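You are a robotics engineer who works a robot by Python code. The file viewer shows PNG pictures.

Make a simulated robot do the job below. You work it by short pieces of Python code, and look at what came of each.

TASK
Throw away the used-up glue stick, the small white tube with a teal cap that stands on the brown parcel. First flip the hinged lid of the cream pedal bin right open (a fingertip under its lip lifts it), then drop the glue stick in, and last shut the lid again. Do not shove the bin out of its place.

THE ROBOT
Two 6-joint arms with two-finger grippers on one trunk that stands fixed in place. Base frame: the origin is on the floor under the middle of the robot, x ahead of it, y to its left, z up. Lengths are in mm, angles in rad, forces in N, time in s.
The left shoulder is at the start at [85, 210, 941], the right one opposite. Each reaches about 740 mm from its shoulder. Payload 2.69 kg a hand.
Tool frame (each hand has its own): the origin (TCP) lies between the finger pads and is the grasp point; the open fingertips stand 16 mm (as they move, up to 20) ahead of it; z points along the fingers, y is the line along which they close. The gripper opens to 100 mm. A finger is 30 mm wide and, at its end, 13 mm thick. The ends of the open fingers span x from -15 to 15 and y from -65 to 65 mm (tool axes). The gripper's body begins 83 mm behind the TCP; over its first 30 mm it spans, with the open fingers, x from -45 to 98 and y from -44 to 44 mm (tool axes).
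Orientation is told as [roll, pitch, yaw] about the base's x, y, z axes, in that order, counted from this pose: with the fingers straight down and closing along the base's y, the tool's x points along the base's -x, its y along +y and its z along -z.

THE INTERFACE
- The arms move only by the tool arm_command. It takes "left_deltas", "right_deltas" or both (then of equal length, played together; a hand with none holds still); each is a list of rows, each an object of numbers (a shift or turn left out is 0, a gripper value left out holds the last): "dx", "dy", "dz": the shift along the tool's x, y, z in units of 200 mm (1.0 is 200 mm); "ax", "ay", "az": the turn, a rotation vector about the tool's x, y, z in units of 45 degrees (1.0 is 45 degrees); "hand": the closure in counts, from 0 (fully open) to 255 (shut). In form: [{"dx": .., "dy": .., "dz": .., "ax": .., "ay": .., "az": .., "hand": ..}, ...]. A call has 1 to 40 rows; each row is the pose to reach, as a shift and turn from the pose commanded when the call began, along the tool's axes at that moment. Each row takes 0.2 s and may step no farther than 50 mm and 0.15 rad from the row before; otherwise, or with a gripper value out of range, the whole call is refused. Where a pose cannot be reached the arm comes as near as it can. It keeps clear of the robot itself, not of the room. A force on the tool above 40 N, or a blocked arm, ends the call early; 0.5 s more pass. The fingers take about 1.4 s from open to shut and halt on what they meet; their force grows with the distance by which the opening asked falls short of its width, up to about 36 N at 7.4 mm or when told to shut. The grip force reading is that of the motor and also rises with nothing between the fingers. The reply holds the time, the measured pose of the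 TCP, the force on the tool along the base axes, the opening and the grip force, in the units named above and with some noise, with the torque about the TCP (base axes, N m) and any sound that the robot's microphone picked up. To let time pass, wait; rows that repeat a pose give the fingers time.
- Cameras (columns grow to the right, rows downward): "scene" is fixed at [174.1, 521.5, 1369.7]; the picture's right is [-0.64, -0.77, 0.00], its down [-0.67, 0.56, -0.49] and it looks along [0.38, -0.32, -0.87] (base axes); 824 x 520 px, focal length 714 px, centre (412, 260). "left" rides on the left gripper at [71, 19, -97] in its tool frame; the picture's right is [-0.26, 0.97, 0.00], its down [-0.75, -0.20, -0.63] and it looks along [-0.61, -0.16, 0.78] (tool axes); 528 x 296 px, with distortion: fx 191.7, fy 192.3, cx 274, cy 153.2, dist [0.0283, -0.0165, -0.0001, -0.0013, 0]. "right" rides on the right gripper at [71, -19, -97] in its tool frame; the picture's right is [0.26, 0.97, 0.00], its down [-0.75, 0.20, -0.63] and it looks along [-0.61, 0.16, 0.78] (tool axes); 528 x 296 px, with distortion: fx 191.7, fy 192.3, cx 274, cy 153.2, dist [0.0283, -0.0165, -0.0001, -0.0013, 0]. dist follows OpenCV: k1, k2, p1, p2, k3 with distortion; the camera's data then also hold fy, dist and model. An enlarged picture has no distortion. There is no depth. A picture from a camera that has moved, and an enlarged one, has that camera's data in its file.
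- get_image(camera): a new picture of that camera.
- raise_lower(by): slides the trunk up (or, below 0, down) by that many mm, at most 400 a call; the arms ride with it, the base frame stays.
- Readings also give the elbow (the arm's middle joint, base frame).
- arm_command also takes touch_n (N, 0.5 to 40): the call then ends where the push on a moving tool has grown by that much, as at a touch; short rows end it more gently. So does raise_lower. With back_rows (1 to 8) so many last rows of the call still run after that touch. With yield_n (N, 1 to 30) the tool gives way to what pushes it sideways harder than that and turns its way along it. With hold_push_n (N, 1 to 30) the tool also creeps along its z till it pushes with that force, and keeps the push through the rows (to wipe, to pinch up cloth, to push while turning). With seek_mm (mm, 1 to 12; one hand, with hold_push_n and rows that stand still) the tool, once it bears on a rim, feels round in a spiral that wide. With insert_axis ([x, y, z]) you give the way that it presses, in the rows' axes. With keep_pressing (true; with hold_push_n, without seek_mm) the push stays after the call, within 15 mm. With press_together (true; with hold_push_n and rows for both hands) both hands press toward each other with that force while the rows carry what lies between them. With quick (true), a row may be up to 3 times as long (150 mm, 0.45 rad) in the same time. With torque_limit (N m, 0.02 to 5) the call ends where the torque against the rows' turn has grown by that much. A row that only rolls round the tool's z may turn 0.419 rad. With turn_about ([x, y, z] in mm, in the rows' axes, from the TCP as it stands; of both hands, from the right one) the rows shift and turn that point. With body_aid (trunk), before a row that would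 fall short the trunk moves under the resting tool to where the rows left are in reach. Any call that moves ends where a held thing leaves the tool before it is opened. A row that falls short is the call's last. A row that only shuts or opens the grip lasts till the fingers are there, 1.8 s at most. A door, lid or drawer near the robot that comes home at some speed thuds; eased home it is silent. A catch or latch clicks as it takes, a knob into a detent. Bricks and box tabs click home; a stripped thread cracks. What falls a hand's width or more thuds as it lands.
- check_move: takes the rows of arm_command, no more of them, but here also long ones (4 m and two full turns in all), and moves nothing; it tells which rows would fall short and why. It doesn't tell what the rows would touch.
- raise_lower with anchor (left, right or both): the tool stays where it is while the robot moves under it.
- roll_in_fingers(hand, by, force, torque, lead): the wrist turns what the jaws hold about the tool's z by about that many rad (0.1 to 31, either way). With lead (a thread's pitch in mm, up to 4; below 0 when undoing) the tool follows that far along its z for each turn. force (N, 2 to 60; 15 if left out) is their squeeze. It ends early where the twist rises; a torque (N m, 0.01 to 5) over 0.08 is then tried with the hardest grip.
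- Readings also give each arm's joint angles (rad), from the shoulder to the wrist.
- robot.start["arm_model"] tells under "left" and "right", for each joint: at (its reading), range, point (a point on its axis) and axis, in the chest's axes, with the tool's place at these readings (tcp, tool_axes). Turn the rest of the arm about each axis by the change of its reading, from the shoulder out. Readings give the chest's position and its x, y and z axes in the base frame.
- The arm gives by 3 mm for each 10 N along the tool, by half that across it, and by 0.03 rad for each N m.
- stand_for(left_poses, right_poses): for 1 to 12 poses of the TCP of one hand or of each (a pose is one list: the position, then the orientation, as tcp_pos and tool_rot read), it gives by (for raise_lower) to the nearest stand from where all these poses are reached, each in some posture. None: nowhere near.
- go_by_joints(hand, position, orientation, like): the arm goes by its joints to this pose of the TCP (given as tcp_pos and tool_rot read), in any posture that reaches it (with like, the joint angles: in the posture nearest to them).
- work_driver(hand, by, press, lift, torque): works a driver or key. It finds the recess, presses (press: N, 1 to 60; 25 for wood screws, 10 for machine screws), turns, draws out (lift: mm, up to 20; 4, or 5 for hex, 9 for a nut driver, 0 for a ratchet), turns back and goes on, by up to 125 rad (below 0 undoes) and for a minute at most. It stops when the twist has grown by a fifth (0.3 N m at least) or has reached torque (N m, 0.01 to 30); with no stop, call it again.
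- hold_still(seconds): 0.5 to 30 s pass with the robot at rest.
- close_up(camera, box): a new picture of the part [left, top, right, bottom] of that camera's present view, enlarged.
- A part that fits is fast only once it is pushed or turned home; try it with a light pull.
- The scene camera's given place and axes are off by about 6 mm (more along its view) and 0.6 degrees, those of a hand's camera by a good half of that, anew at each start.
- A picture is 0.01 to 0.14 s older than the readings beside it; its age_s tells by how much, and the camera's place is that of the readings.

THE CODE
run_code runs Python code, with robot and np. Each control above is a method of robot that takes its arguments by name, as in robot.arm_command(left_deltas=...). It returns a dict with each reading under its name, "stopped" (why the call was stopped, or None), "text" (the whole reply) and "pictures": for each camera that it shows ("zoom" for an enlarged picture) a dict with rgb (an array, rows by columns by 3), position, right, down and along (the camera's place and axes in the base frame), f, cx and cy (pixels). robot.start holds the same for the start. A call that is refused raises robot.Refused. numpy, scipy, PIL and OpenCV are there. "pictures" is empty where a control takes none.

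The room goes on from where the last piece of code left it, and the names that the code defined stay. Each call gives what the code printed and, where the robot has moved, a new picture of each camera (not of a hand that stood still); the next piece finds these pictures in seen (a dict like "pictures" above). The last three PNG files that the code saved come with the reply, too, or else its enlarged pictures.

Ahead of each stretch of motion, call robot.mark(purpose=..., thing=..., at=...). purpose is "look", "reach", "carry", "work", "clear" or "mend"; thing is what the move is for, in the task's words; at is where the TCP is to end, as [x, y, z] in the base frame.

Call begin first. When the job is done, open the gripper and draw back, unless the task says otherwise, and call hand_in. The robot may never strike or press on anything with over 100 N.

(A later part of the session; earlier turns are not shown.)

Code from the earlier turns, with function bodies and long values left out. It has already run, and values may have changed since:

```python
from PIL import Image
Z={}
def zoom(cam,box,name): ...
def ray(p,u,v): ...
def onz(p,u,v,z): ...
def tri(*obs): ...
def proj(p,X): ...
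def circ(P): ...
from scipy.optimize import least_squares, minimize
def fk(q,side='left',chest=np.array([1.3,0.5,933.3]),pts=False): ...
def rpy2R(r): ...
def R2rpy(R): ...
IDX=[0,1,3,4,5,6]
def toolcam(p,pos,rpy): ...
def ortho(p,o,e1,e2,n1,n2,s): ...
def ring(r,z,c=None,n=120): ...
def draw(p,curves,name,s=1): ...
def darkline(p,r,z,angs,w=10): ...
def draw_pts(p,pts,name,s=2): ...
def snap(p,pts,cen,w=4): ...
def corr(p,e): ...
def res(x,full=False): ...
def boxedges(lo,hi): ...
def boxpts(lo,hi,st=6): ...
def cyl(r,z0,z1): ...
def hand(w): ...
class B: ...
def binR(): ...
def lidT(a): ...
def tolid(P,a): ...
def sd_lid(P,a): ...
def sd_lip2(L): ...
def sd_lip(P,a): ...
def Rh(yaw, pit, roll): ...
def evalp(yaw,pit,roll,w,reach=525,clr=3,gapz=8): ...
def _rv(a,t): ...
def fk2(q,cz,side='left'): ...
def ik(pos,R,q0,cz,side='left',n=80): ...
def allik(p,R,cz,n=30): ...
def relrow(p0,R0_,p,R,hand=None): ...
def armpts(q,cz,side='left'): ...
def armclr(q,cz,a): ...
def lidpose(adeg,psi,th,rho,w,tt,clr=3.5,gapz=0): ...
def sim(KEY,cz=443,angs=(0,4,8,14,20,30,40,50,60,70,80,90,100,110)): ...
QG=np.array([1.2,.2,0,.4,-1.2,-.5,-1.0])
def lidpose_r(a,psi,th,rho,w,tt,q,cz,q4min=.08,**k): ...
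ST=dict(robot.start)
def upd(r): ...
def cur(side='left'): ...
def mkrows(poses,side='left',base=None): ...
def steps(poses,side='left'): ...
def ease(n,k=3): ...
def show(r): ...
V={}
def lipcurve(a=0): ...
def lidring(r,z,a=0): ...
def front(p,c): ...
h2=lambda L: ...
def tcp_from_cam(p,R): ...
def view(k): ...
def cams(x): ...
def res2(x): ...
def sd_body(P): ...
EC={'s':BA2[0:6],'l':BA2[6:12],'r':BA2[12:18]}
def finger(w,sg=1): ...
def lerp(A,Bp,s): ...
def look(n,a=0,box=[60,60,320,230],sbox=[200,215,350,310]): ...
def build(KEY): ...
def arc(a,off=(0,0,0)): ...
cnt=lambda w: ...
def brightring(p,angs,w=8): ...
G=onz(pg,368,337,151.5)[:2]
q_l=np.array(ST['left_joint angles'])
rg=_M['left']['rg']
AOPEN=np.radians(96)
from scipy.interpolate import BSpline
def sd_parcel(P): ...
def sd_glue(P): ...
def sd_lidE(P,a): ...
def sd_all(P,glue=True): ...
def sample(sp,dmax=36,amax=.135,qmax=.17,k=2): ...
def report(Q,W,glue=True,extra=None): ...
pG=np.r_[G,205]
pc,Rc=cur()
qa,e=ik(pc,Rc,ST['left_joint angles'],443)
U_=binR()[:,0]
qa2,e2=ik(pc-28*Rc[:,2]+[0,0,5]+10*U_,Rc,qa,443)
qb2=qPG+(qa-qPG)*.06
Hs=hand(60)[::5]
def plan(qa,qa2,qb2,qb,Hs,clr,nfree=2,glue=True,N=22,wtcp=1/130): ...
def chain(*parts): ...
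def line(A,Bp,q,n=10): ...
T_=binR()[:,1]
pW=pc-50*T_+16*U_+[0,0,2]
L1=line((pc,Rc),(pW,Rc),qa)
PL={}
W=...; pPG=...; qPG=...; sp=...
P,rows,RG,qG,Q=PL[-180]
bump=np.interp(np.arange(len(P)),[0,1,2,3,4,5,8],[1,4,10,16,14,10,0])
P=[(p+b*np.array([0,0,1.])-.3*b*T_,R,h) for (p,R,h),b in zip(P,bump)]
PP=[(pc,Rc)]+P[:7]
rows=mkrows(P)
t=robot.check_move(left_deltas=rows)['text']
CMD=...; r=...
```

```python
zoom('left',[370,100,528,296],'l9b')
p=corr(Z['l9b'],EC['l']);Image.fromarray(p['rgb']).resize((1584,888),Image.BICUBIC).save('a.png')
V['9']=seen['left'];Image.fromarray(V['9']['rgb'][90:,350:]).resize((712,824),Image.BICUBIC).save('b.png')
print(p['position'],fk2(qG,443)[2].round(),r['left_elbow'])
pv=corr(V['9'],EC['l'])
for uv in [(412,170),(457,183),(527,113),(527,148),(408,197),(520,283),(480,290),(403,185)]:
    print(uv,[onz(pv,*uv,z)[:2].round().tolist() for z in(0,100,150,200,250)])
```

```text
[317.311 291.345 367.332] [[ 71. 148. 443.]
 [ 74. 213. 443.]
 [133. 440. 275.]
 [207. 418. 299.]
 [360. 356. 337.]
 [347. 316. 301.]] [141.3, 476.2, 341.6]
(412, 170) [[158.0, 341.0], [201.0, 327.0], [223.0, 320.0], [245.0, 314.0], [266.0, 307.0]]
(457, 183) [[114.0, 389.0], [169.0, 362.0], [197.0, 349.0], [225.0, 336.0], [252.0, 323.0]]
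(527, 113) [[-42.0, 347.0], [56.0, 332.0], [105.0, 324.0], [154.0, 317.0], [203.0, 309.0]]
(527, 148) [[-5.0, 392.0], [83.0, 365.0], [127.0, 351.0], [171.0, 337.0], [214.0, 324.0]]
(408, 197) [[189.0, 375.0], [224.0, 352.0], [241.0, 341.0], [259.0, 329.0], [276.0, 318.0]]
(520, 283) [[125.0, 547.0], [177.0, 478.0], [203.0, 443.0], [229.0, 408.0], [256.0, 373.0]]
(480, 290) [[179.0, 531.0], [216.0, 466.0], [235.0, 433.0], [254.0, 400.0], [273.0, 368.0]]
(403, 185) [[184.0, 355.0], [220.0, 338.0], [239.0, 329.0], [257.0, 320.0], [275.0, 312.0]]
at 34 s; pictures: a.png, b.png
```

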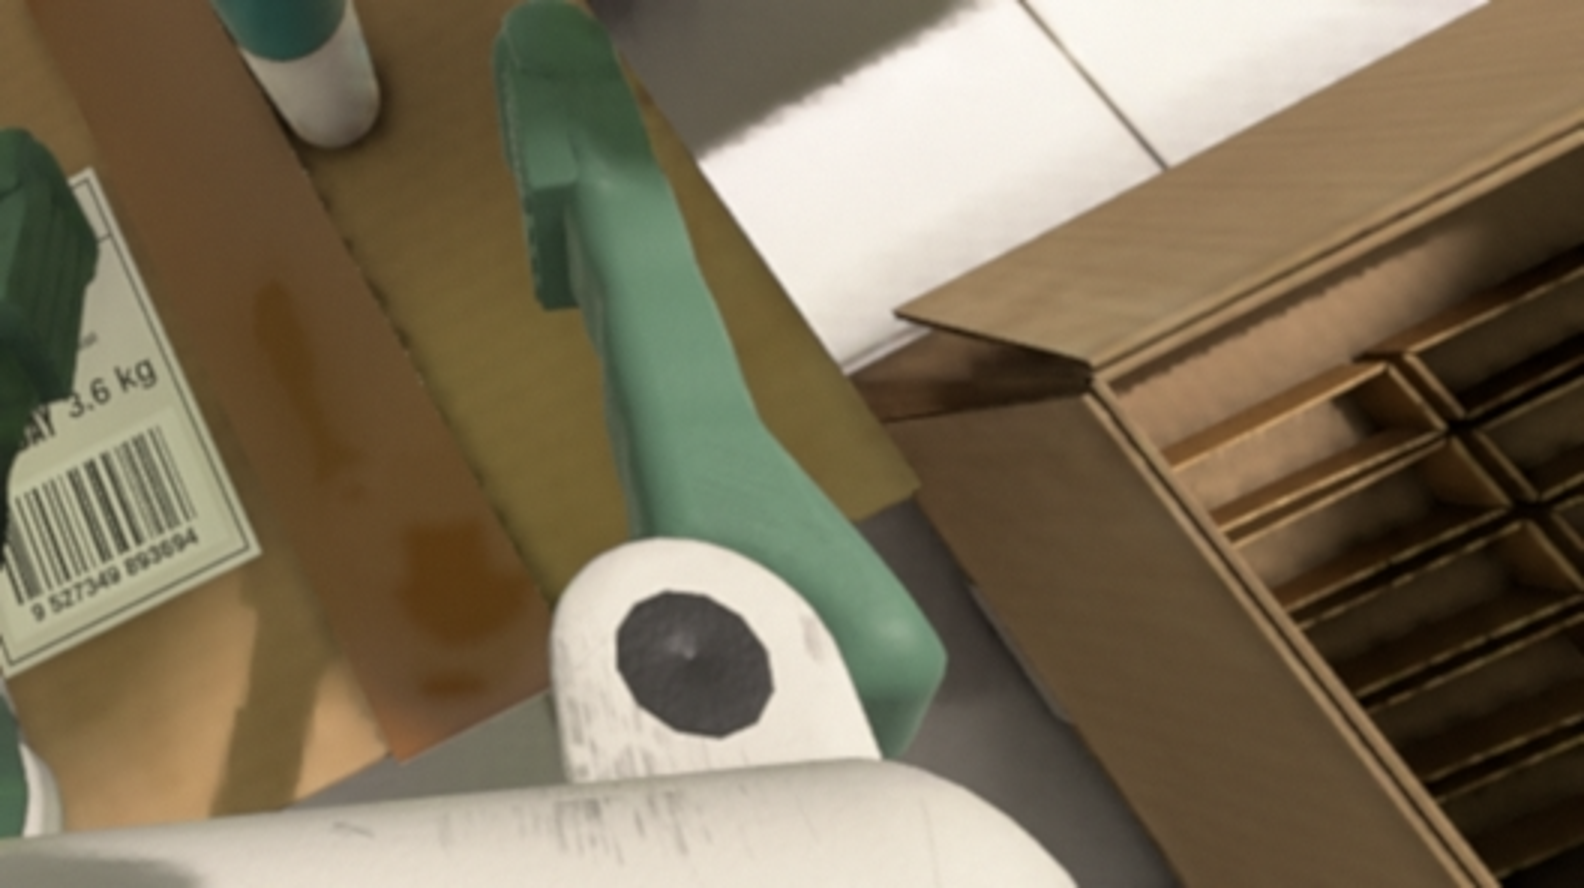

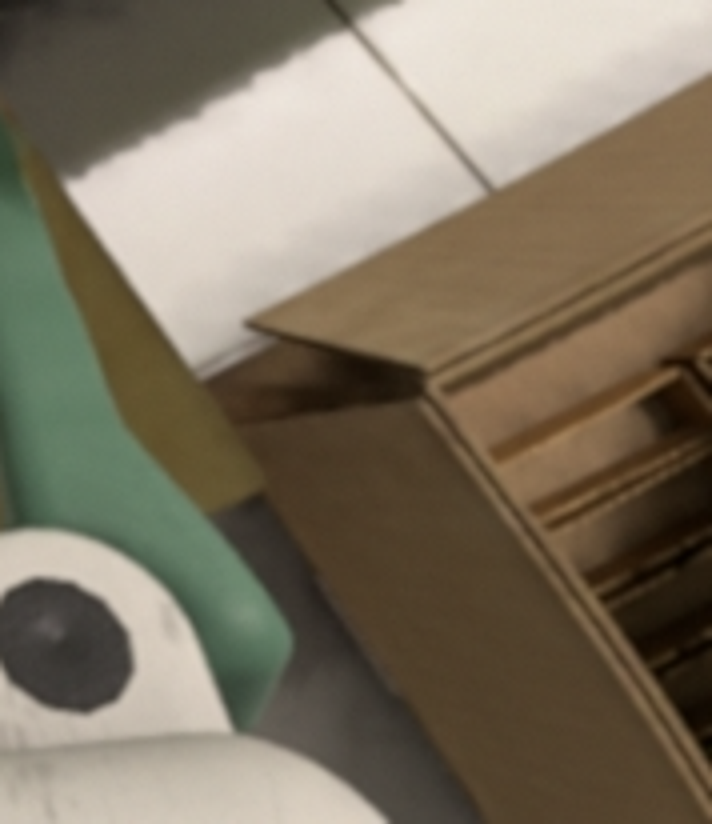

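```python
P=[(*lerp(CMD[:2],(pG,RG),s_),cnt(w)) for s_,w in zip(ease(5,2),[68,64,58,54,50])]+[(pG,RG,cnt(20.5))]
rows=mkrows(P,base=CMD[:2]);t=robot.check_move(left_deltas=rows)['text'];print(t)
if 'every row' in t:
    r=upd(robot.arm_command(left_deltas=rows));show(r);CMD=P[-1]
STK=(np.concatenate([ring(13,z,G,8) for z in np.linspace(151.5,246,6)])-pG)@RG
Hg=np.r_[hand(25)[::6],hand(55)[:len(finger(55))*2:8]]
o=[]
for yaw in (20,35,50):
  for pit in (30,45,55):
    for roll in (-30,0,30,60):
      for p in ([660,375,375],[660,375,400]):
        R=Rh(yaw,pit,roll);p=np.array(p,float);q,e=ik(p,R,[1.1,.3,0,1.2,-.3,-1.5,1],443)
        if e>.3: continue
        S=armpts(q,443);c=sd_all(Hg@R.T+p,False);W_=Hg@R.T+p
        rr_=np.linalg.norm(W_[:,:2]-B.C[:2],axis=1);cr=np.hypot(np.maximum(np.abs(rr_-117)-6,0),np.maximum(W_[:,2]-348,0)).min()
        o.append((yaw,pit,roll,p[2],q.round(2),round(cr),round(sd_lidE(W_,AOPEN).min()),round((sd_all(S[:,:3],False)-S[:,3]).min())))
for x in o:
    if x[5]>20 and x[6]>20: print(*x)
```

```text
every row is in reach
None {'time': 35.6, 'left_tcp_pos': [313.2, 204.9, 204.9], 'left_tool_rot': [-0.012, 0.871, 1.243], 'left_wrist_force': [-0.5, 0.7, 0.2], 'left_moment': [-0.02, -0.01, 0.01], 'left_width': 23.0, 'left_grip_force': 7.3, 'left_joint angles': [0.148, 0.909, 0.0, 2.213, 1.925, -1.677, 2.126], 'right_tcp_pos': [597.0, -72.9, 365.0], 'chest position': [-0.1, 0.2, 442.4]}
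20 55 30 400.0 [ 1.25  0.53  0.    1.06  0.24 -1.75  0.87] 61 23 16
20 55 60 400.0 [ 1.25  0.53  0.    1.06  0.24 -1.75  1.4 ] 73 26 16
35 30 0 400.0 [ 1.    0.36  0.    1.36 -0.27 -1.52  0.6 ] 31 28 37
35 30 30 375.0 [ 0.95  0.34  0.    1.37 -0.3  -1.47  1.15] 21 30 34
35 30 30 400.0 [ 1.    0.36  0.    1.36 -0.27 -1.52  1.12] 35 30 37
35 30 60 375.0 [ 0.95  0.34  0.    1.37 -0.3  -1.47  1.67] 29 38 34
35 30 60 400.0 [ 1.    0.36  0.    1.36 -0.27 -1.52  1.65] 49 43 37
35 45 0 375.0 [ 1.11  0.41  0.    1.19 -0.09 -1.66  0.59] 41 35 37
35 45 0 400.0 [ 1.17  0.42  0.    1.16 -0.07 -1.69  0.58] 53 38 43
35 45 30 375.0 [ 1.11  0.41  0.    1.19 -0.09 -1.66  1.12] 43 34 37
35 45 30 400.0 [ 1.17  0.42  0.    1.16 -0.07 -1.69  1.1 ] 62 38 43
35 45 60 375.0 [ 1.11  0.41  0.    1.19 -0.09 -1.66  1.64] 51 46 37
35 45 60 400.0 [ 1.17  0.42  0.    1.16 -0.07 -1.69  1.63] 70 49 43
35 55 0 375.0 [ 1.24  0.44  0.    0.98  0.03 -1.72  0.58] 41 39 38
35 55 0 400.0 [ 1.31  0.46  0.    0.93  0.04 -1.74  0.56] 53 39 35
35 55 30 375.0 [ 1.24  0.44  0.    0.98  0.03 -1.72  1.1 ] 48 44 38
35 55 30 400.0 [ 1.31  0.46  0.    0.93  0.04 -1.74  1.08] 63 49 35
35 55 60 375.0 [ 1.24  0.44  0.    0.98  0.03 -1.72  1.62] 58 53 38
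35 55 60 400.0 [ 1.31  0.46  0.    0.93  0.04 -1.74  1.61] 69 57 35
50 30 -30 375.0 [ 1.05  0.27  0.    1.12 -0.54 -1.5   0.33] 31 40 77
50 30 -30 400.0 [ 1.11  0.28  0.    1.11 -0.52 -1.54  0.3 ] 47 32 80
50 30 0 375.0 [ 1.05  0.27  0.    1.12 -0.54 -1.5   0.85] 25 63 77
50 30 0 400.0 [ 1.11  0.28  0.    1.11 -0.52 -1.54  0.82] 37 65 80
50 30 30 375.0 [ 1.05  0.27  0.    1.12 -0.54 -1.5   1.37] 25 62 77
50 30 30 400.0 [ 1.11  0.28  0.    1.11 -0.52 -1.54  1.34] 39 65 80
50 30 60 375.0 [ 1.05  0.27  0.    1.12 -0.54 -1.5   1.9 ] 30 66 77
50 30 60 400.0 [ 1.11  0.28  0.    1.11 -0.52 -1.54  1.87] 51 67 80
50 45 -30 375.0 [ 1.21  0.34  0.    0.96 -0.28 -1.65  0.29] 39 32 69
50 45 -30 400.0 [ 1.27  0.36  0.    0.92 -0.28 -1.68  0.27] 52 33 65
50 45 0 375.0 [ 1.21  0.34  0.    0.96 -0.28 -1.65  0.82] 46 67 69
50 45 0 400.0 [ 1.27  0.36  0.    0.92 -0.28 -1.68  0.8 ] 56 69 65
50 45 30 375.0 [ 1.21  0.34  0.    0.96 -0.28 -1.65  1.34] 46 68 69
50 45 30 400.0 [ 1.27  0.36  0.    0.92 -0.28 -1.68  1.32] 65 71 65
50 45 60 375.0 [ 1.21  0.34  0.    0.96 -0.28 -1.65  1.87] 49 70 69
50 45 60 400.0 [ 1.27  0.36  0.    0.92 -0.28 -1.68  1.85] 66 72 65
50 55 -30 375.0 [ 1.34  0.39  0.    0.74 -0.13 -1.68  0.29] 41 34 53
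50 55 -30 400.0 [ 1.41  0.4   0.    0.68 -0.13 -1.69  0.27] 51 36 52
50 55 0 375.0 [ 1.34  0.39  0.    0.74 -0.13 -1.68  0.81] 45 70 53
50 55 0 400.0 [ 1.41  0.4   0.    0.68 -0.13 -1.69  0.79] 55 69 52
50 55 30 375.0 [ 1.34  0.39  0.    0.74 -0.13 -1.68  1.33] 53 73 53
50 55 30 400.0 [ 1.41  0.4   0.    0.68 -0.13 -1.69  1.32] 67 76 52
50 55 60 375.0 [ 1.34  0.39  0.    0.74 -0.13 -1.68  1.86] 54 75 53
50 55 60 400.0 [ 1.41  0.4   0.    0.68 -0.13 -1.69  1.84] 67 77 52
at 36 s; pictures: scene, left
```

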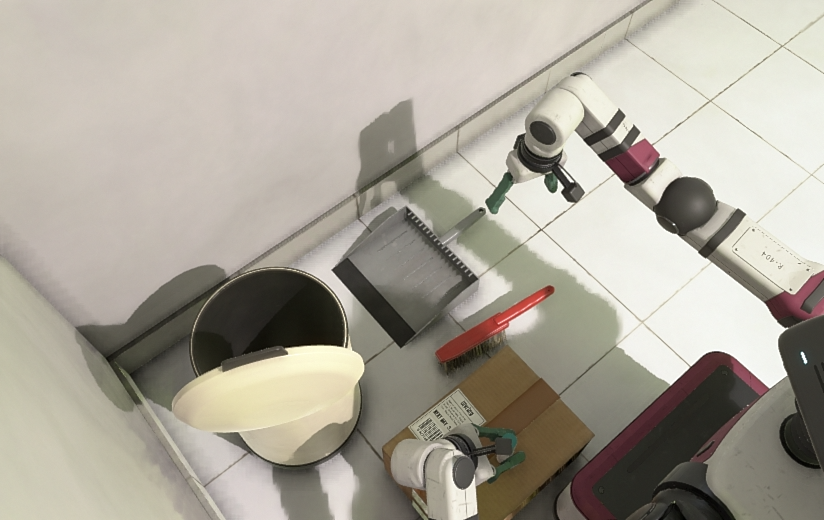

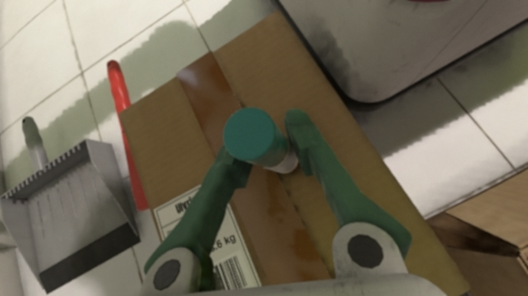

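```python
sd_body_solid=sd_body
def sd_body(P):
    r=np.abs(np.linalg.norm(P[:,:2]-B.C[:2],axis=1)-115)-8;z=P[:,2]-B.zg
    return np.hypot(np.maximum(r,0),np.maximum(z,0))+np.minimum(np.maximum(r,z),0)
RD=Rh(50,48,15);pD=np.array([660,382,372.]);qD,e=ik(pD,RD,[1.2,.3,0,1,-.3,-1.6,1.1],443)
qD2,e=ik(pD+[-12,-30,45],RD,qD,443)
L1=line((pG,RG),(pG+[0,0,22],RG),qG)
Hg=np.r_[hand(25)[::7],STK]
sp=plan(L1[-1],L1[-1]+(L1[-1]-L1[0])*1.0+(qD-qG)*.05,qD2,qD,Hg,lambda s:np.interp(s,[0,.15,.9,1],[20,42,42,35]),glue=False,nfree=3,wtcp=1/100)
Q=sample(chain(L1,sp(np.linspace(0,1,100))),dmax=32);print(len(Q));report(Q,[25]*len(Q),False,STK)
P=[(*fk2(q,443)[:2],cnt(17.5)) for q in Q]
rows=mkrows(P,base=CMD[:2]);print(steps(P),robot.check_move(left_deltas=rows)['text'])
```

```text
21
[312. 207. 215.] [-0.24 -0.73 -0.64] [ 0.15  0.96  0.    2.23  1.97 -1.64  2.15] 25 10 100 [136. 446. 285.]
[320. 209. 231.] [-0.21 -0.73 -0.65] [ 0.19  1.01  0.    2.24  2.   -1.61  2.16] 25 25 88 [143. 454. 300.]
[348. 214. 244.] [-0.13 -0.7  -0.7 ] [ 0.26  1.02  0.    2.23  1.94 -1.61  2.15] 25 37 70 [159. 453. 307.]
[374. 215. 256.] [-0.04 -0.66 -0.75] [ 0.34  0.99  0.    2.23  1.84 -1.64  2.14] 25 47 58 [177. 447. 308.]
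[397. 215. 268.] [ 0.05 -0.61 -0.79] [ 0.41  0.95  0.    2.24  1.74 -1.68  2.13] 25 41 52 [194. 438. 306.]
[421. 214. 282.] [ 0.14 -0.57 -0.81] [ 0.47  0.9   0.    2.25  1.63 -1.72  2.11] 25 41 49 [212. 427. 304.]
[445. 212. 299.] [ 0.24 -0.53 -0.81] [ 0.54  0.85  0.    2.25  1.5  -1.77  2.07] 25 44 48 [231. 413. 302.]
[470. 210. 318.] [ 0.35 -0.49 -0.8 ] [ 0.6   0.78  0.    2.25  1.37 -1.81  2.02] 25 43 48 [249. 396. 300.]
[494. 210. 338.] [ 0.45 -0.45 -0.77] [ 0.67  0.72  0.    2.23  1.23 -1.85  1.96] 25 41 47 [268. 378. 300.]
[519. 211. 357.] [ 0.53 -0.41 -0.74] [ 0.73  0.65  0.    2.19  1.09 -1.88  1.88] 25 40 44 [285. 359. 303.]
[543. 216. 376.] [ 0.61 -0.36 -0.71] [ 0.8   0.59  0.    2.13  0.95 -1.91  1.78] 25 40 46 [302. 340. 309.]
[568. 226. 393.] [ 0.66 -0.29 -0.69] [ 0.87  0.54  0.    2.04  0.8  -1.93  1.67] 25 37 48 [318. 322. 318.]
[592. 240. 406.] [ 0.7  -0.2  -0.69] [ 0.95  0.49  0.    1.92  0.64 -1.93  1.55] 25 35 49 [332. 305. 331.]
[615. 259. 415.] [ 0.71 -0.08 -0.7 ] [ 1.02  0.45  0.    1.77  0.47 -1.93  1.43] 25 37 50 [345. 289. 346.]
[632. 280. 419.] [ 0.69  0.04 -0.72] [ 1.1   0.42  0.    1.6   0.31 -1.91  1.32] 25 42 54 [355. 274. 362.]
[643. 300. 419.] [ 0.65  0.16 -0.74] [ 1.16  0.4   0.    1.44  0.16 -1.89  1.24] 25 41 62 [362. 262. 376.]
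[649. 319. 416.] [ 0.59  0.28 -0.76] [ 1.21  0.38  0.    1.28  0.02 -1.86  1.17] 25 44 66 [367. 252. 388.]
[653. 339. 410.] [ 0.52  0.39 -0.76] [ 1.25  0.36  0.    1.13 -0.1  -1.81  1.12] 25 52 67 [370. 245. 398.]
[656. 362. 396.] [ 0.45  0.48 -0.75] [ 1.26  0.36  0.    0.98 -0.2  -1.74  1.08] 25 41 66 [371. 242. 402.]
[658. 376. 380.] [ 0.43  0.51 -0.74] [ 1.25  0.36  0.    0.92 -0.23 -1.69  1.07] 25 40 63 [370. 245. 398.]
[660. 382. 372.] [ 0.43  0.51 -0.74] [ 1.23  0.37  0.    0.9  -0.23 -1.66  1.07] 25 33 61 [369. 248. 395.]
(np.float64(31.4), 0.132) every row is in reach
at 36 s; pictures: scene
```

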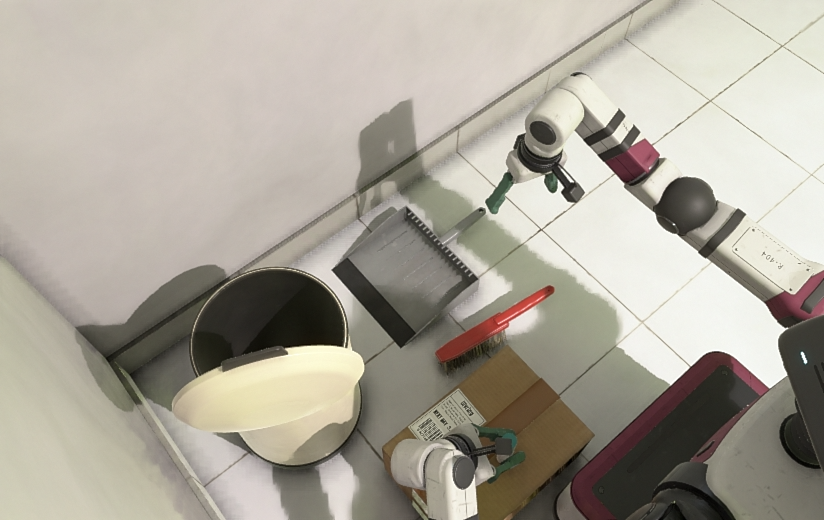

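```python
robot.mark(purpose='carry',thing='glue stick into the pedal bin',at=[float(x) for x in pD])
r=upd(robot.arm_command(left_deltas=rows));show(r);CMD=P[-1]
def snd(r): print([l for l in r['text'].split('\n') if not l.startswith(('left','right','chest','trunk','time'))])
snd(r)
```

```text
None {'time': 40.3, 'left_tcp_pos': [660.5, 382.4, 374.9], 'left_tool_rot': [-0.232, -0.702, 1.218], 'left_wrist_force': [-0.3, -0.2, -0.9], 'left_moment': [-0.03, 0.04, 0.02], 'left_width': 23.0, 'left_grip_force': 19.1, 'left_joint angles': [1.243, 0.372, 0.0, 0.892, -0.218, -1.653, 1.068], 'right_tcp_pos': [597.0, -72.9, 365.0], 'chest position': [-0.1, 0.1, 442.4]}
[]
at 40 s; pictures: scene, left
```

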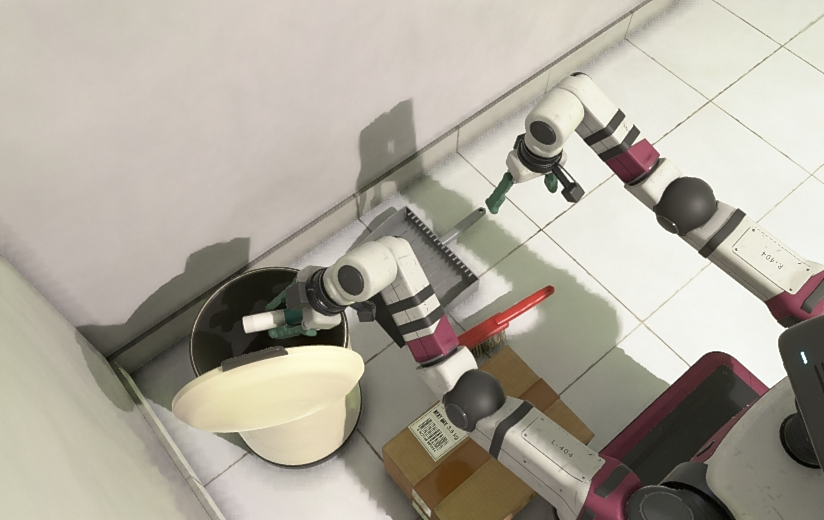

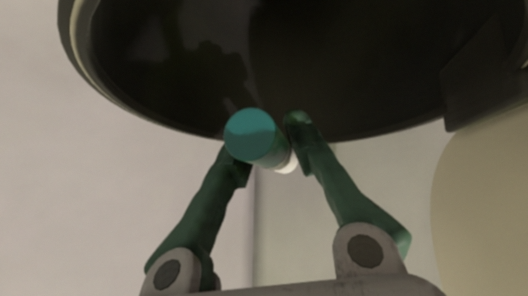

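```python
robot.mark(purpose='clear',thing='glue stick (drop it into the bin)',at=[float(x) for x in pD])
r=upd(robot.arm_command(left_deltas=[{'hand':int(cnt(58))}]));show(r);snd(r)
zoom('scene',[100,250,400,470],'s10');zoom('left',[100,0,450,150],'l10')
im=np.clip((Z['l10']['rgb']/255.)**.55*255,0,255).astype(np.uint8);Image.fromarray(im).save('a.png')
p=corr(Z['s10'],EC['s']);draw(p,[lidring(B.R,B.zg,AOPEN),lipcurve(AOPEN)],'b.png');print(circ(brightring(p,range(-40,81,10))))
```

```text
None {'time': 41.2, 'left_tcp_pos': [659.8, 382.2, 374.2], 'left_tool_rot': [-0.232, -0.702, 1.218], 'left_wrist_force': [0.8, -0.4, 0.0], 'left_moment': [0.01, 0.02, -0.02], 'left_width': 57.7, 'left_grip_force': 0.0, 'left_joint angles': [1.243, 0.372, 0.0, 0.89, -0.218, -1.651, 1.07], 'right_tcp_pos': [597.0, -73.0, 365.0], 'chest position': [-0.1, 0.1, 442.4]}
['heard: thud']
(array([662. , 408.5]), np.float64(119.1), np.float64(0.1))
at 41 s; pictures: scene, left, a.png, b.png
```

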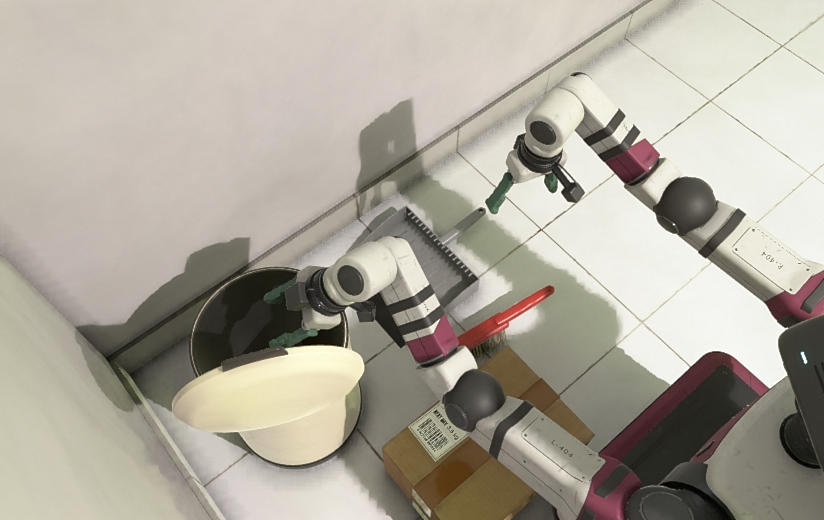

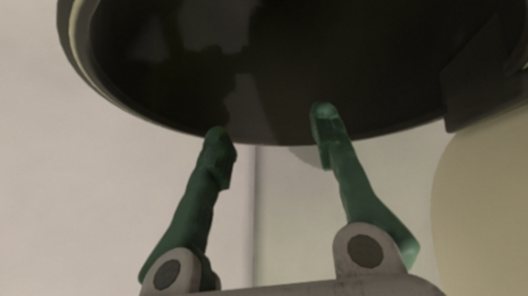

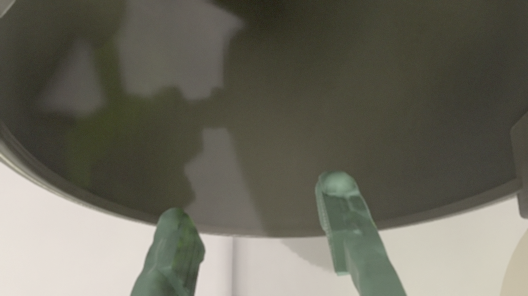

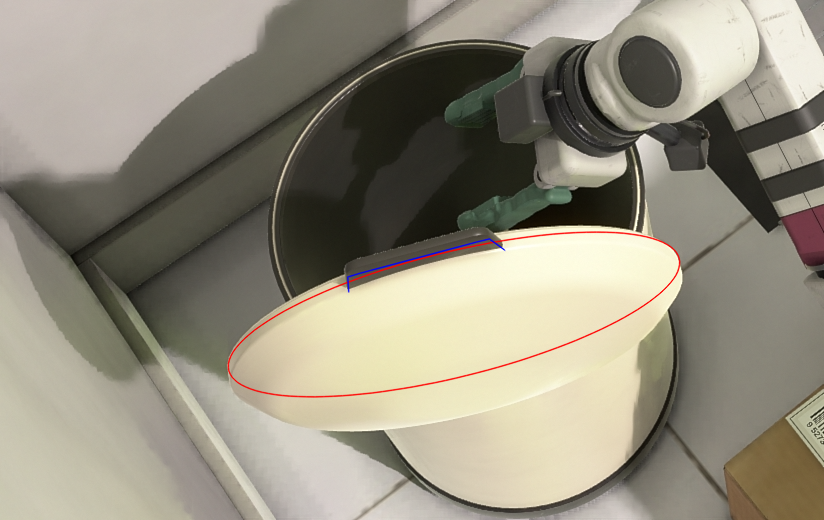

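```python
AOPEN=np.radians(95)
sd_hollow=sd_body;sd_body=sd_body_solid
KEY=np.array([[0,46,9,-172,100,-12],[8,48,10,-168,100,-12],[15,51,12,-161,100,-11],[25,56,14,-150,100,-9],[40,66,13,-127,100,-8],[50,76,12,-110,98,-9],[60,88,10,-95,65,-11],[68,96,8,-90,42,-14],[80,96,8,-90,42,-14],[100,96,8,-90,42,-14]],float)
FA=build(KEY);sd_body=sd_hollow
pS,RS=arc(91,(-.5,0,0));qS,_=ik(pS,RS,q_l,443);T_=binR()[:,1]
for a in (95,99): 
    W_=hand(42)@RS.T+pS;nf=len(finger(42));print(a,[(round(sd_lidE(x,np.radians(a)).min(),1),round(sd_lip(x,np.radians(a)).min(),1)) for x in(W_[:nf],W_[nf:2*nf],W_[2*nf:])])
L2=line((pS,RS),(pS-22*T_+[0,0,10],RS),qS)[::-1]
qD2,e=ik(pD+[-5,-10,45],RD,qD,443)
sp=plan(qD,qD2,L2[0]+(L2[0]-L2[-1])*1.0,L2[0],hand(48)[::6],lambda s:np.interp(s,[0,.6,.85,1],[28,30,20,10]),glue=False,nfree=2,wtcp=1/100,N=28)
Q=sample(chain(sp(np.linspace(0,1,100)),L2),dmax=28,k=3);W=np.interp(np.arange(len(Q)),[1,6],[58,42]);print(len(Q));report(Q,W,False)
P=[(*fk2(q,443)[:2],cnt(w)) for q,w in zip(Q,W)]
print([round(float(sd_all(hand(42)@x[1].T+x[0],False).min())) for A,Bp in zip(P[-9:],P[-8:]) for x in (lerp(A,Bp,.33),lerp(A,Bp,.66),lerp(A,Bp,1))])
rows=mkrows(P,base=CMD[:2]);print(steps(P),robot.check_move(left_deltas=rows)['text'])
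```

```text
0.0 [794. 275. 343.] [ 1.27  0.21  0.    0.11 -1.37 -0.42 -1.28] -16 {'ov': 11.7, 'cf': 71.4, 'cf2': 2.3, 'ov2': 11.7, 'cb': 4.8} (92, 51)
8.0 [797. 280. 388.] [ 1.3   0.23  0.    0.16 -1.35 -0.46 -1.15] -12 {'ov': 12.9, 'cf': 70.5, 'cf2': 2.3, 'ov2': 12.9, 'cb': 4.9} (100, 48)
15.0 [791. 288. 428.] [ 1.29  0.22  0.    0.34 -1.16 -0.55 -1.17] -11 {'ov': 15.9, 'cf': 68.3, 'cf2': 2.3, 'ov2': 15.9, 'cb': 5.8} (97, 54)
25.0 [777. 305. 485.] [ 1.31  0.24  0.    0.49 -1.03 -0.67 -1.01] -9 {'ov': 16.7, 'cf': 70.6, 'cf2': 3.0, 'ov2': 16.7, 'cb': 10.4} (104, 59)
40.0 [732. 343. 557.] [ 1.31  0.29  0.    0.73 -0.97 -0.9  -0.53] -8 {'ov': 16.8, 'cf': 74.6, 'cf2': 5.7, 'ov2': 16.8, 'cb': 13.1} (109, 68)
50.0 [687. 373. 586.] [ 1.32  0.33  0.    0.9  -0.91 -1.12 -0.18] -9 {'ov': 16.8, 'cf': 70.6, 'cf2': 7.1, 'ov2': 16.8, 'cb': 18.3} (114, 73)
60.0 [643. 390. 595.] [ 1.35  0.34  0.    1.   -0.88 -1.37  0.19] -11 {'ov': 16.7, 'cf': 39.8, 'cf2': 4.9, 'ov2': 16.7, 'cb': 24.4} (122, 75)
68.0 [612. 396. 602.] [ 1.39  0.36  0.    1.05 -0.85 -1.55  0.35] -14 {'ov': 16.5, 'cf': 21.7, 'cf2': 3.3, 'ov2': 16.5, 'cb': 21.3} (133, 75)
80.0 [562. 417. 614.] [ 1.29  0.44  0.    1.38 -0.77 -1.66  0.38] -14 {'ov': 16.5, 'cf': 21.7, 'cf2': 3.3, 'ov2': 16.5, 'cb': 21.3} (120, 56)
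100.0 [478. 453. 607.] [ 1.11  0.64  0.    1.86 -0.59 -1.87  0.58] -14 {'ov': 16.5, 'cf': 21.7, 'cf2': 3.3, 'ov2': 16.5, 'cb': 21.3} (120, 45)
95 [(np.float64(10.6), np.float64(16.9)), (np.float64(16.9), np.float64(16.0)), (np.float64(13.0), np.float64(64.1))]
99 [(np.float64(4.5), np.float64(-0.5)), (np.float64(33.5), np.float64(32.0)), (np.float64(10.2), np.float64(64.8))]
17
[659. 381. 378.] [ 0.43  0.51 -0.74] [ 1.25  0.37  0.    0.9  -0.23 -1.67  1.07] 58 39 60 [370. 247. 399.]
[657. 379. 391.] [ 0.43  0.52 -0.74] [ 1.27  0.37  0.    0.91 -0.23 -1.69  1.06] 58 50 60 [371. 246. 405.]
[653. 378. 411.] [ 0.44  0.54 -0.72] [ 1.29  0.37  0.    0.93 -0.26 -1.73  1.03] 55 63 61 [373. 244. 411.]
[643. 378. 436.] [ 0.45  0.58 -0.68] [ 1.3   0.37  0.    1.   -0.32 -1.77  0.98] 52 61 63 [373. 243. 413.]
[631. 378. 459.] [ 0.46  0.62 -0.63] [ 1.29  0.37  0.    1.08 -0.39 -1.81  0.92] 48 54 66 [373. 242. 412.]
[619. 377. 483.] [ 0.48  0.66 -0.58] [ 1.29  0.36  0.    1.16 -0.46 -1.84  0.86] 45 47 71 [373. 240. 412.]
[609. 372. 507.] [ 0.49  0.69 -0.52] [ 1.31  0.35  0.    1.21 -0.52 -1.85  0.8 ] 42 42 77 [374. 236. 415.]
[600. 366. 531.] [ 0.51  0.72 -0.47] [ 1.33  0.34  0.    1.26 -0.57 -1.86  0.74] 42 41 84 [375. 231. 420.]
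[591. 360. 555.] [ 0.53  0.73 -0.42] [ 1.36  0.33  0.    1.29 -0.62 -1.86  0.68] 42 48 90 [376. 226. 427.]
[580. 357. 579.] [ 0.55  0.75 -0.37] [ 1.38  0.33  0.    1.34 -0.67 -1.86  0.62] 42 45 95 [377. 224. 433.]
[565. 359. 601.] [ 0.56  0.77 -0.3 ] [ 1.39  0.33  0.    1.4  -0.71 -1.86  0.55] 42 37 97 [377. 225. 437.]
[546. 368. 617.] [ 0.56  0.79 -0.24] [ 1.37  0.36  0.    1.48 -0.74 -1.85  0.48] 42 24 92 [377. 233. 435.]
[525. 383. 626.] [ 0.54  0.82 -0.18] [ 1.34  0.39  0.    1.57 -0.77 -1.85  0.42] 42 20 82 [375. 246. 428.]
[508. 402. 627.] [ 0.53  0.84 -0.12] [ 1.28  0.45  0.    1.65 -0.77 -1.83  0.39] 42 13 67 [370. 265. 417.]
[509. 421. 622.] [ 0.52  0.85 -0.1 ] [ 1.24  0.5   0.    1.67 -0.73 -1.8   0.41] 42 17 52 [365. 282. 409.]
[513. 432. 616.] [ 0.52  0.85 -0.1 ] [ 1.21  0.52  0.    1.66 -0.7  -1.78  0.44] 42 13 44 [361. 292. 404.]
[516. 437. 613.] [ 0.52  0.85 -0.1 ] [ 1.2   0.54  0.    1.65 -0.68 -1.77  0.46] 42 11 40 [359. 297. 402.]
[47, 46, 45, 42, 40, 37, 32, 28, 24, 21, 20, 20, 17, 14, 13, 13, 14, 17, 16, 15, 13, 12, 11, 11]
(np.float64(26.6), 0.072) every row is in reach
at 41 s; pictures: scene
```

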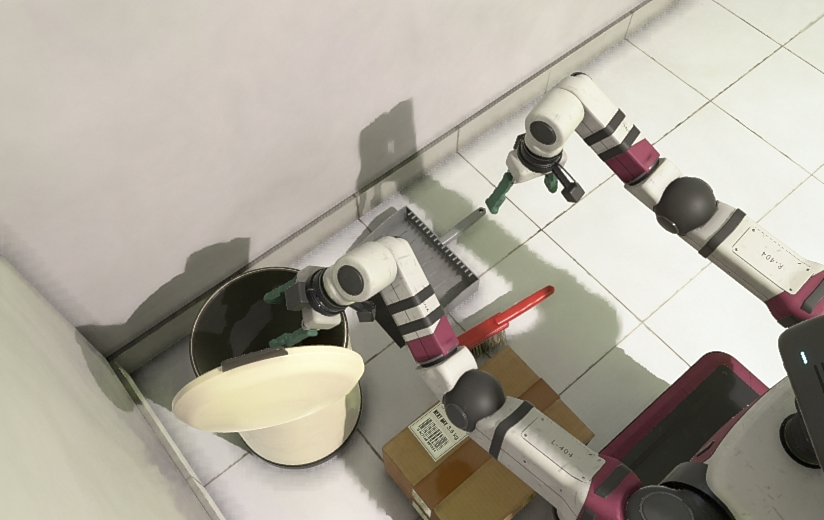

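```python
robot.mark(purpose='reach',thing='lip of the open bin lid',at=[float(x) for x in pS.round()])
r=upd(robot.arm_command(left_deltas=rows));show(r);snd(r);CMD=P[-1];print(CMD[0]);look('A',AOPEN,box=[130,50,390,220],sbox=[100,250,400,470])
```

```text
None {'time': 45.1, 'left_tcp_pos': [517.1, 438.9, 614.1], 'left_tool_rot': [-0.364, -1.464, 1.385], 'left_wrist_force': [-0.2, 0.0, 0.3], 'left_moment': [-0.04, 0.0, -0.02], 'left_width': 41.7, 'left_grip_force': 0.0, 'left_joint angles': [1.197, 0.545, 0.0, 1.648, -0.668, -1.763, 0.466], 'right_tcp_pos': [597.0, -73.1, 365.0], 'chest position': [-0.1, 0.1, 442.4]}
[]
[515.789 437.189 613.376]
at 45 s; pictures: scene, left, lA.png, sA.png
```

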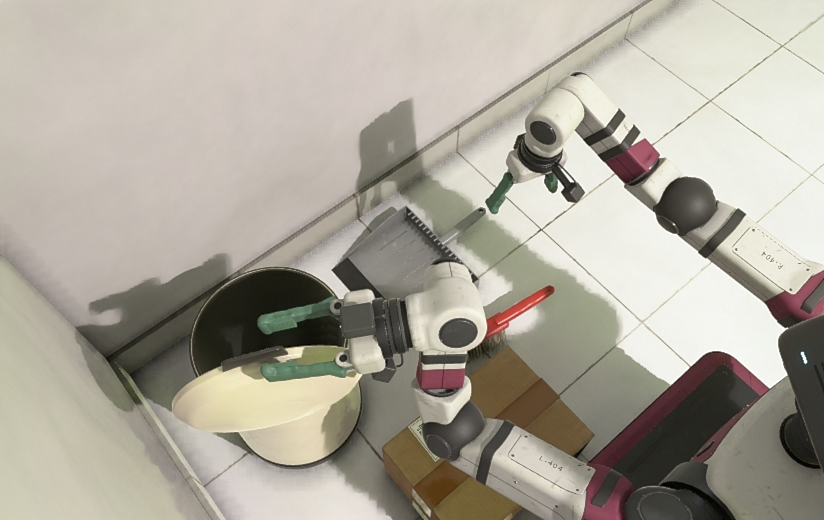

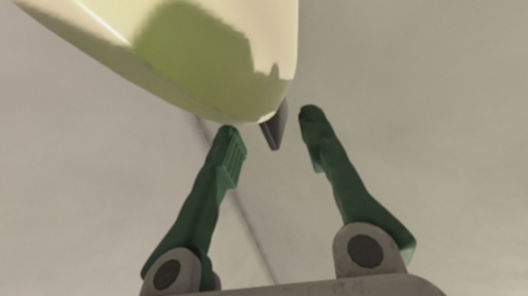

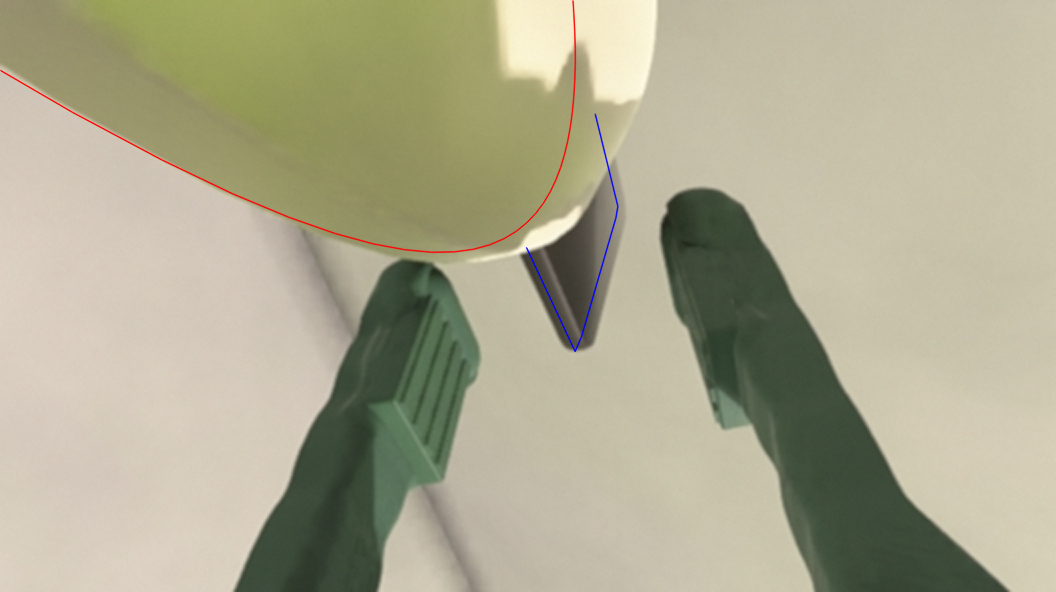

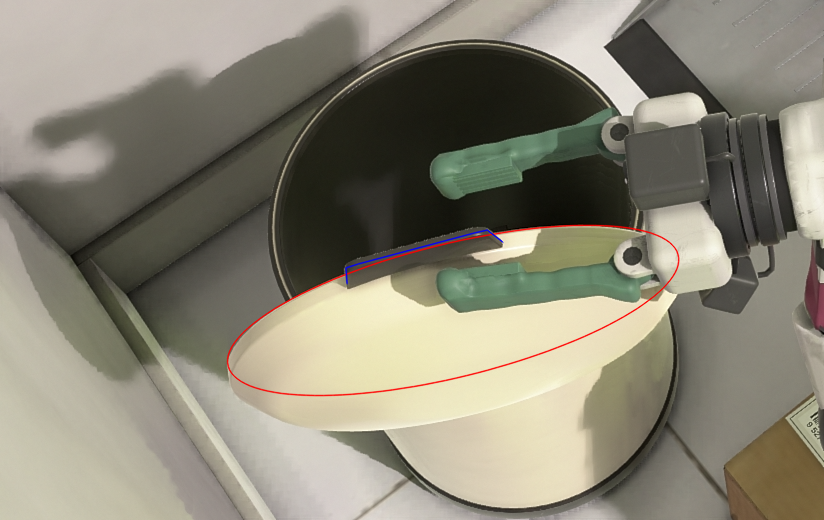

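```python
robot.mark(purpose='work',thing='hinged lid of the pedal bin (ease it shut)',at=[792.,275.,337.])
P=[arc(a,(-1.8,0,0)) for a in (90,88.2,86,83.5,81,78,75,72,69.5,67.5,66.5)]
rows=mkrows(P,base=CMD[:2]);t=robot.check_move(left_deltas=rows)['text'];print(t,steps(P))
if 'every row' in t:
    r=upd(robot.arm_command(left_deltas=rows));show(r);snd(r);CMD=P[-1];print(CMD[0]);look('B',np.radians(66.5),box=[130,50,390,220],sbox=[100,220,400,440])
sd_body=sd_body_solid
for psi in (46,47,48,49):
    p,R,i,q,tt=lidpose_r(0,psi,9,-172,100,-12,QG,443,clr=2.3,q4min=.1);print(psi,p,q,tt,i)
```

```text
every row is in reach (np.float64(13.7), 0.052)
None {'time': 47.7, 'left_tcp_pos': [618.5, 393.4, 598.0], 'left_tool_rot': [1.205, -1.154, -0.165], 'left_wrist_force': [-0.8, 0.7, 0.3], 'left_moment': [0.0, -0.04, 0.03], 'left_width': 41.7, 'left_grip_force': 0.0, 'left_joint angles': [1.388, 0.354, 0.0, 1.026, -0.855, -1.525, 0.351], 'right_tcp_pos': [597.0, -72.8, 365.0], 'chest position': [-0.1, 0.2, 442.4]}
[]
[617.193 394.238 598.927]
46 [794.48  275.018 342.836] [ 1.274  0.209  0.     0.109 -1.365 -0.424 -1.28 ] -16.375 {'ov': 11.7, 'cf': 71.4, 'cf2': 2.3, 'ov2': 11.7, 'cb': 4.8}
47 [792.936 275.766 342.836] [ 1.273  0.203  0.     0.114 -1.353 -0.448 -1.29 ] -16.921875 {'ov': 13.3, 'cf': 71.3, 'cf2': 2.3, 'ov2': 13.3, 'cb': 5.1}
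48 [791.541 275.575 342.836] [ 1.278  0.198  0.     0.106 -1.356 -0.47  -1.283] -18.2890625 {'ov': 14.0, 'cf': 72.1, 'cf2': 2.3, 'ov2': 14.0, 'cb': 6.4}
49 [789.846 274.042 342.836] [ 1.28   0.188  0.     0.107 -1.35  -0.497 -1.287] -21.0234375 {'ov': 13.7, 'cf': 74.0, 'cf2': 2.3, 'ov2': 13.7, 'cb': 8.7}
at 48 s; pictures: scene, left, lB.png, sB.png
```

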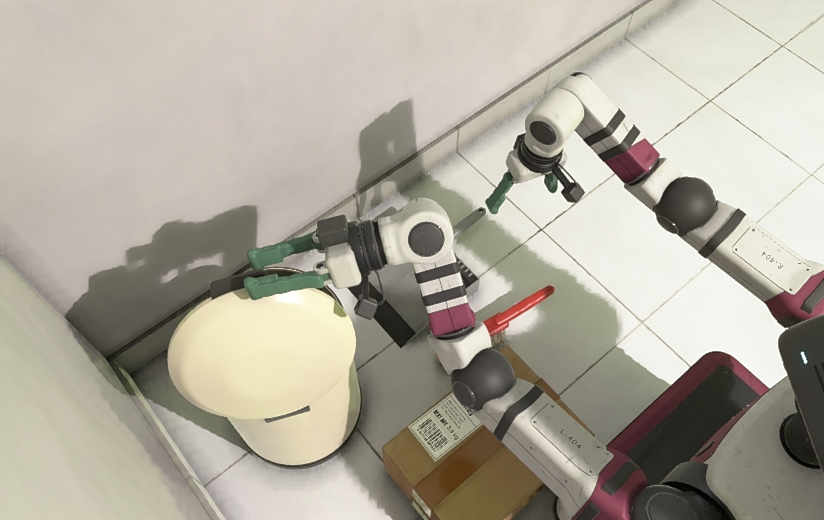

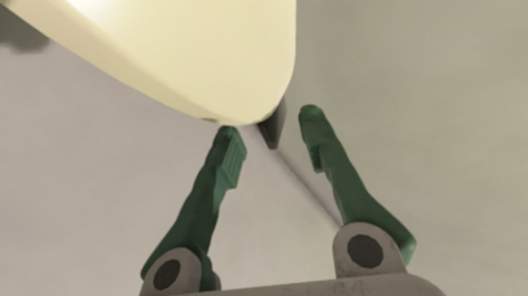

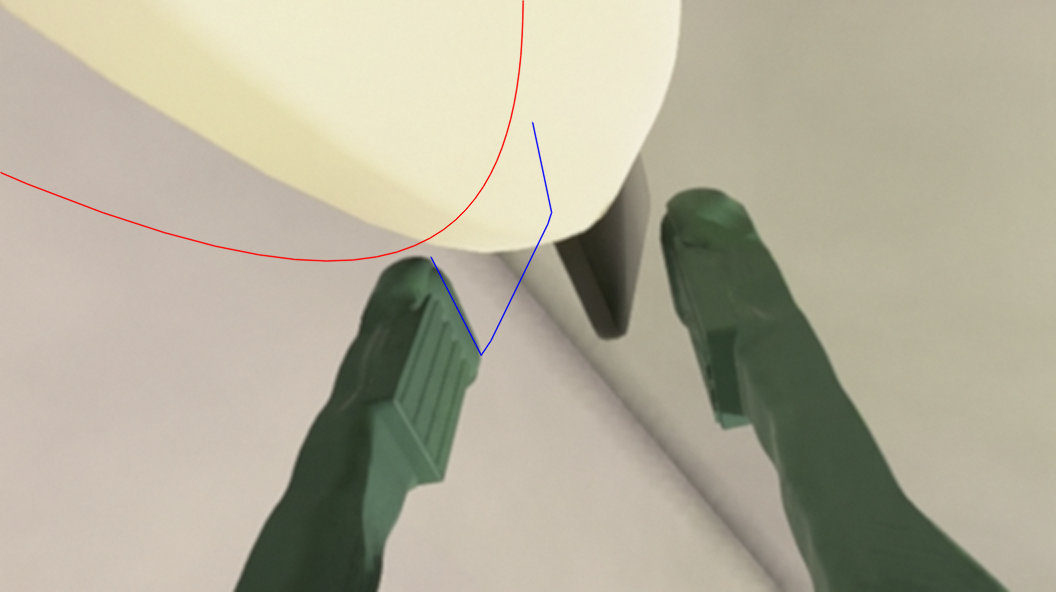

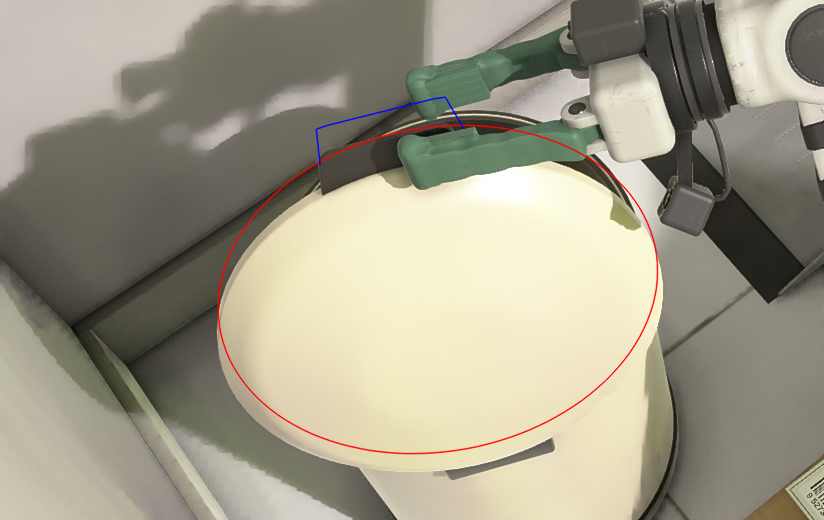

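```python
import time
a1=robot.get_image(camera='left');time.sleep(.8);a2=robot.get_image(camera='left');print(a1.get('time'),a2.get('time'),a2['text'][:200])
look('C',np.radians(72),box=[130,50,390,220],sbox=[100,220,400,440])
```

```text
None None taken
at 48 s; pictures: lC.png, sC.png
```

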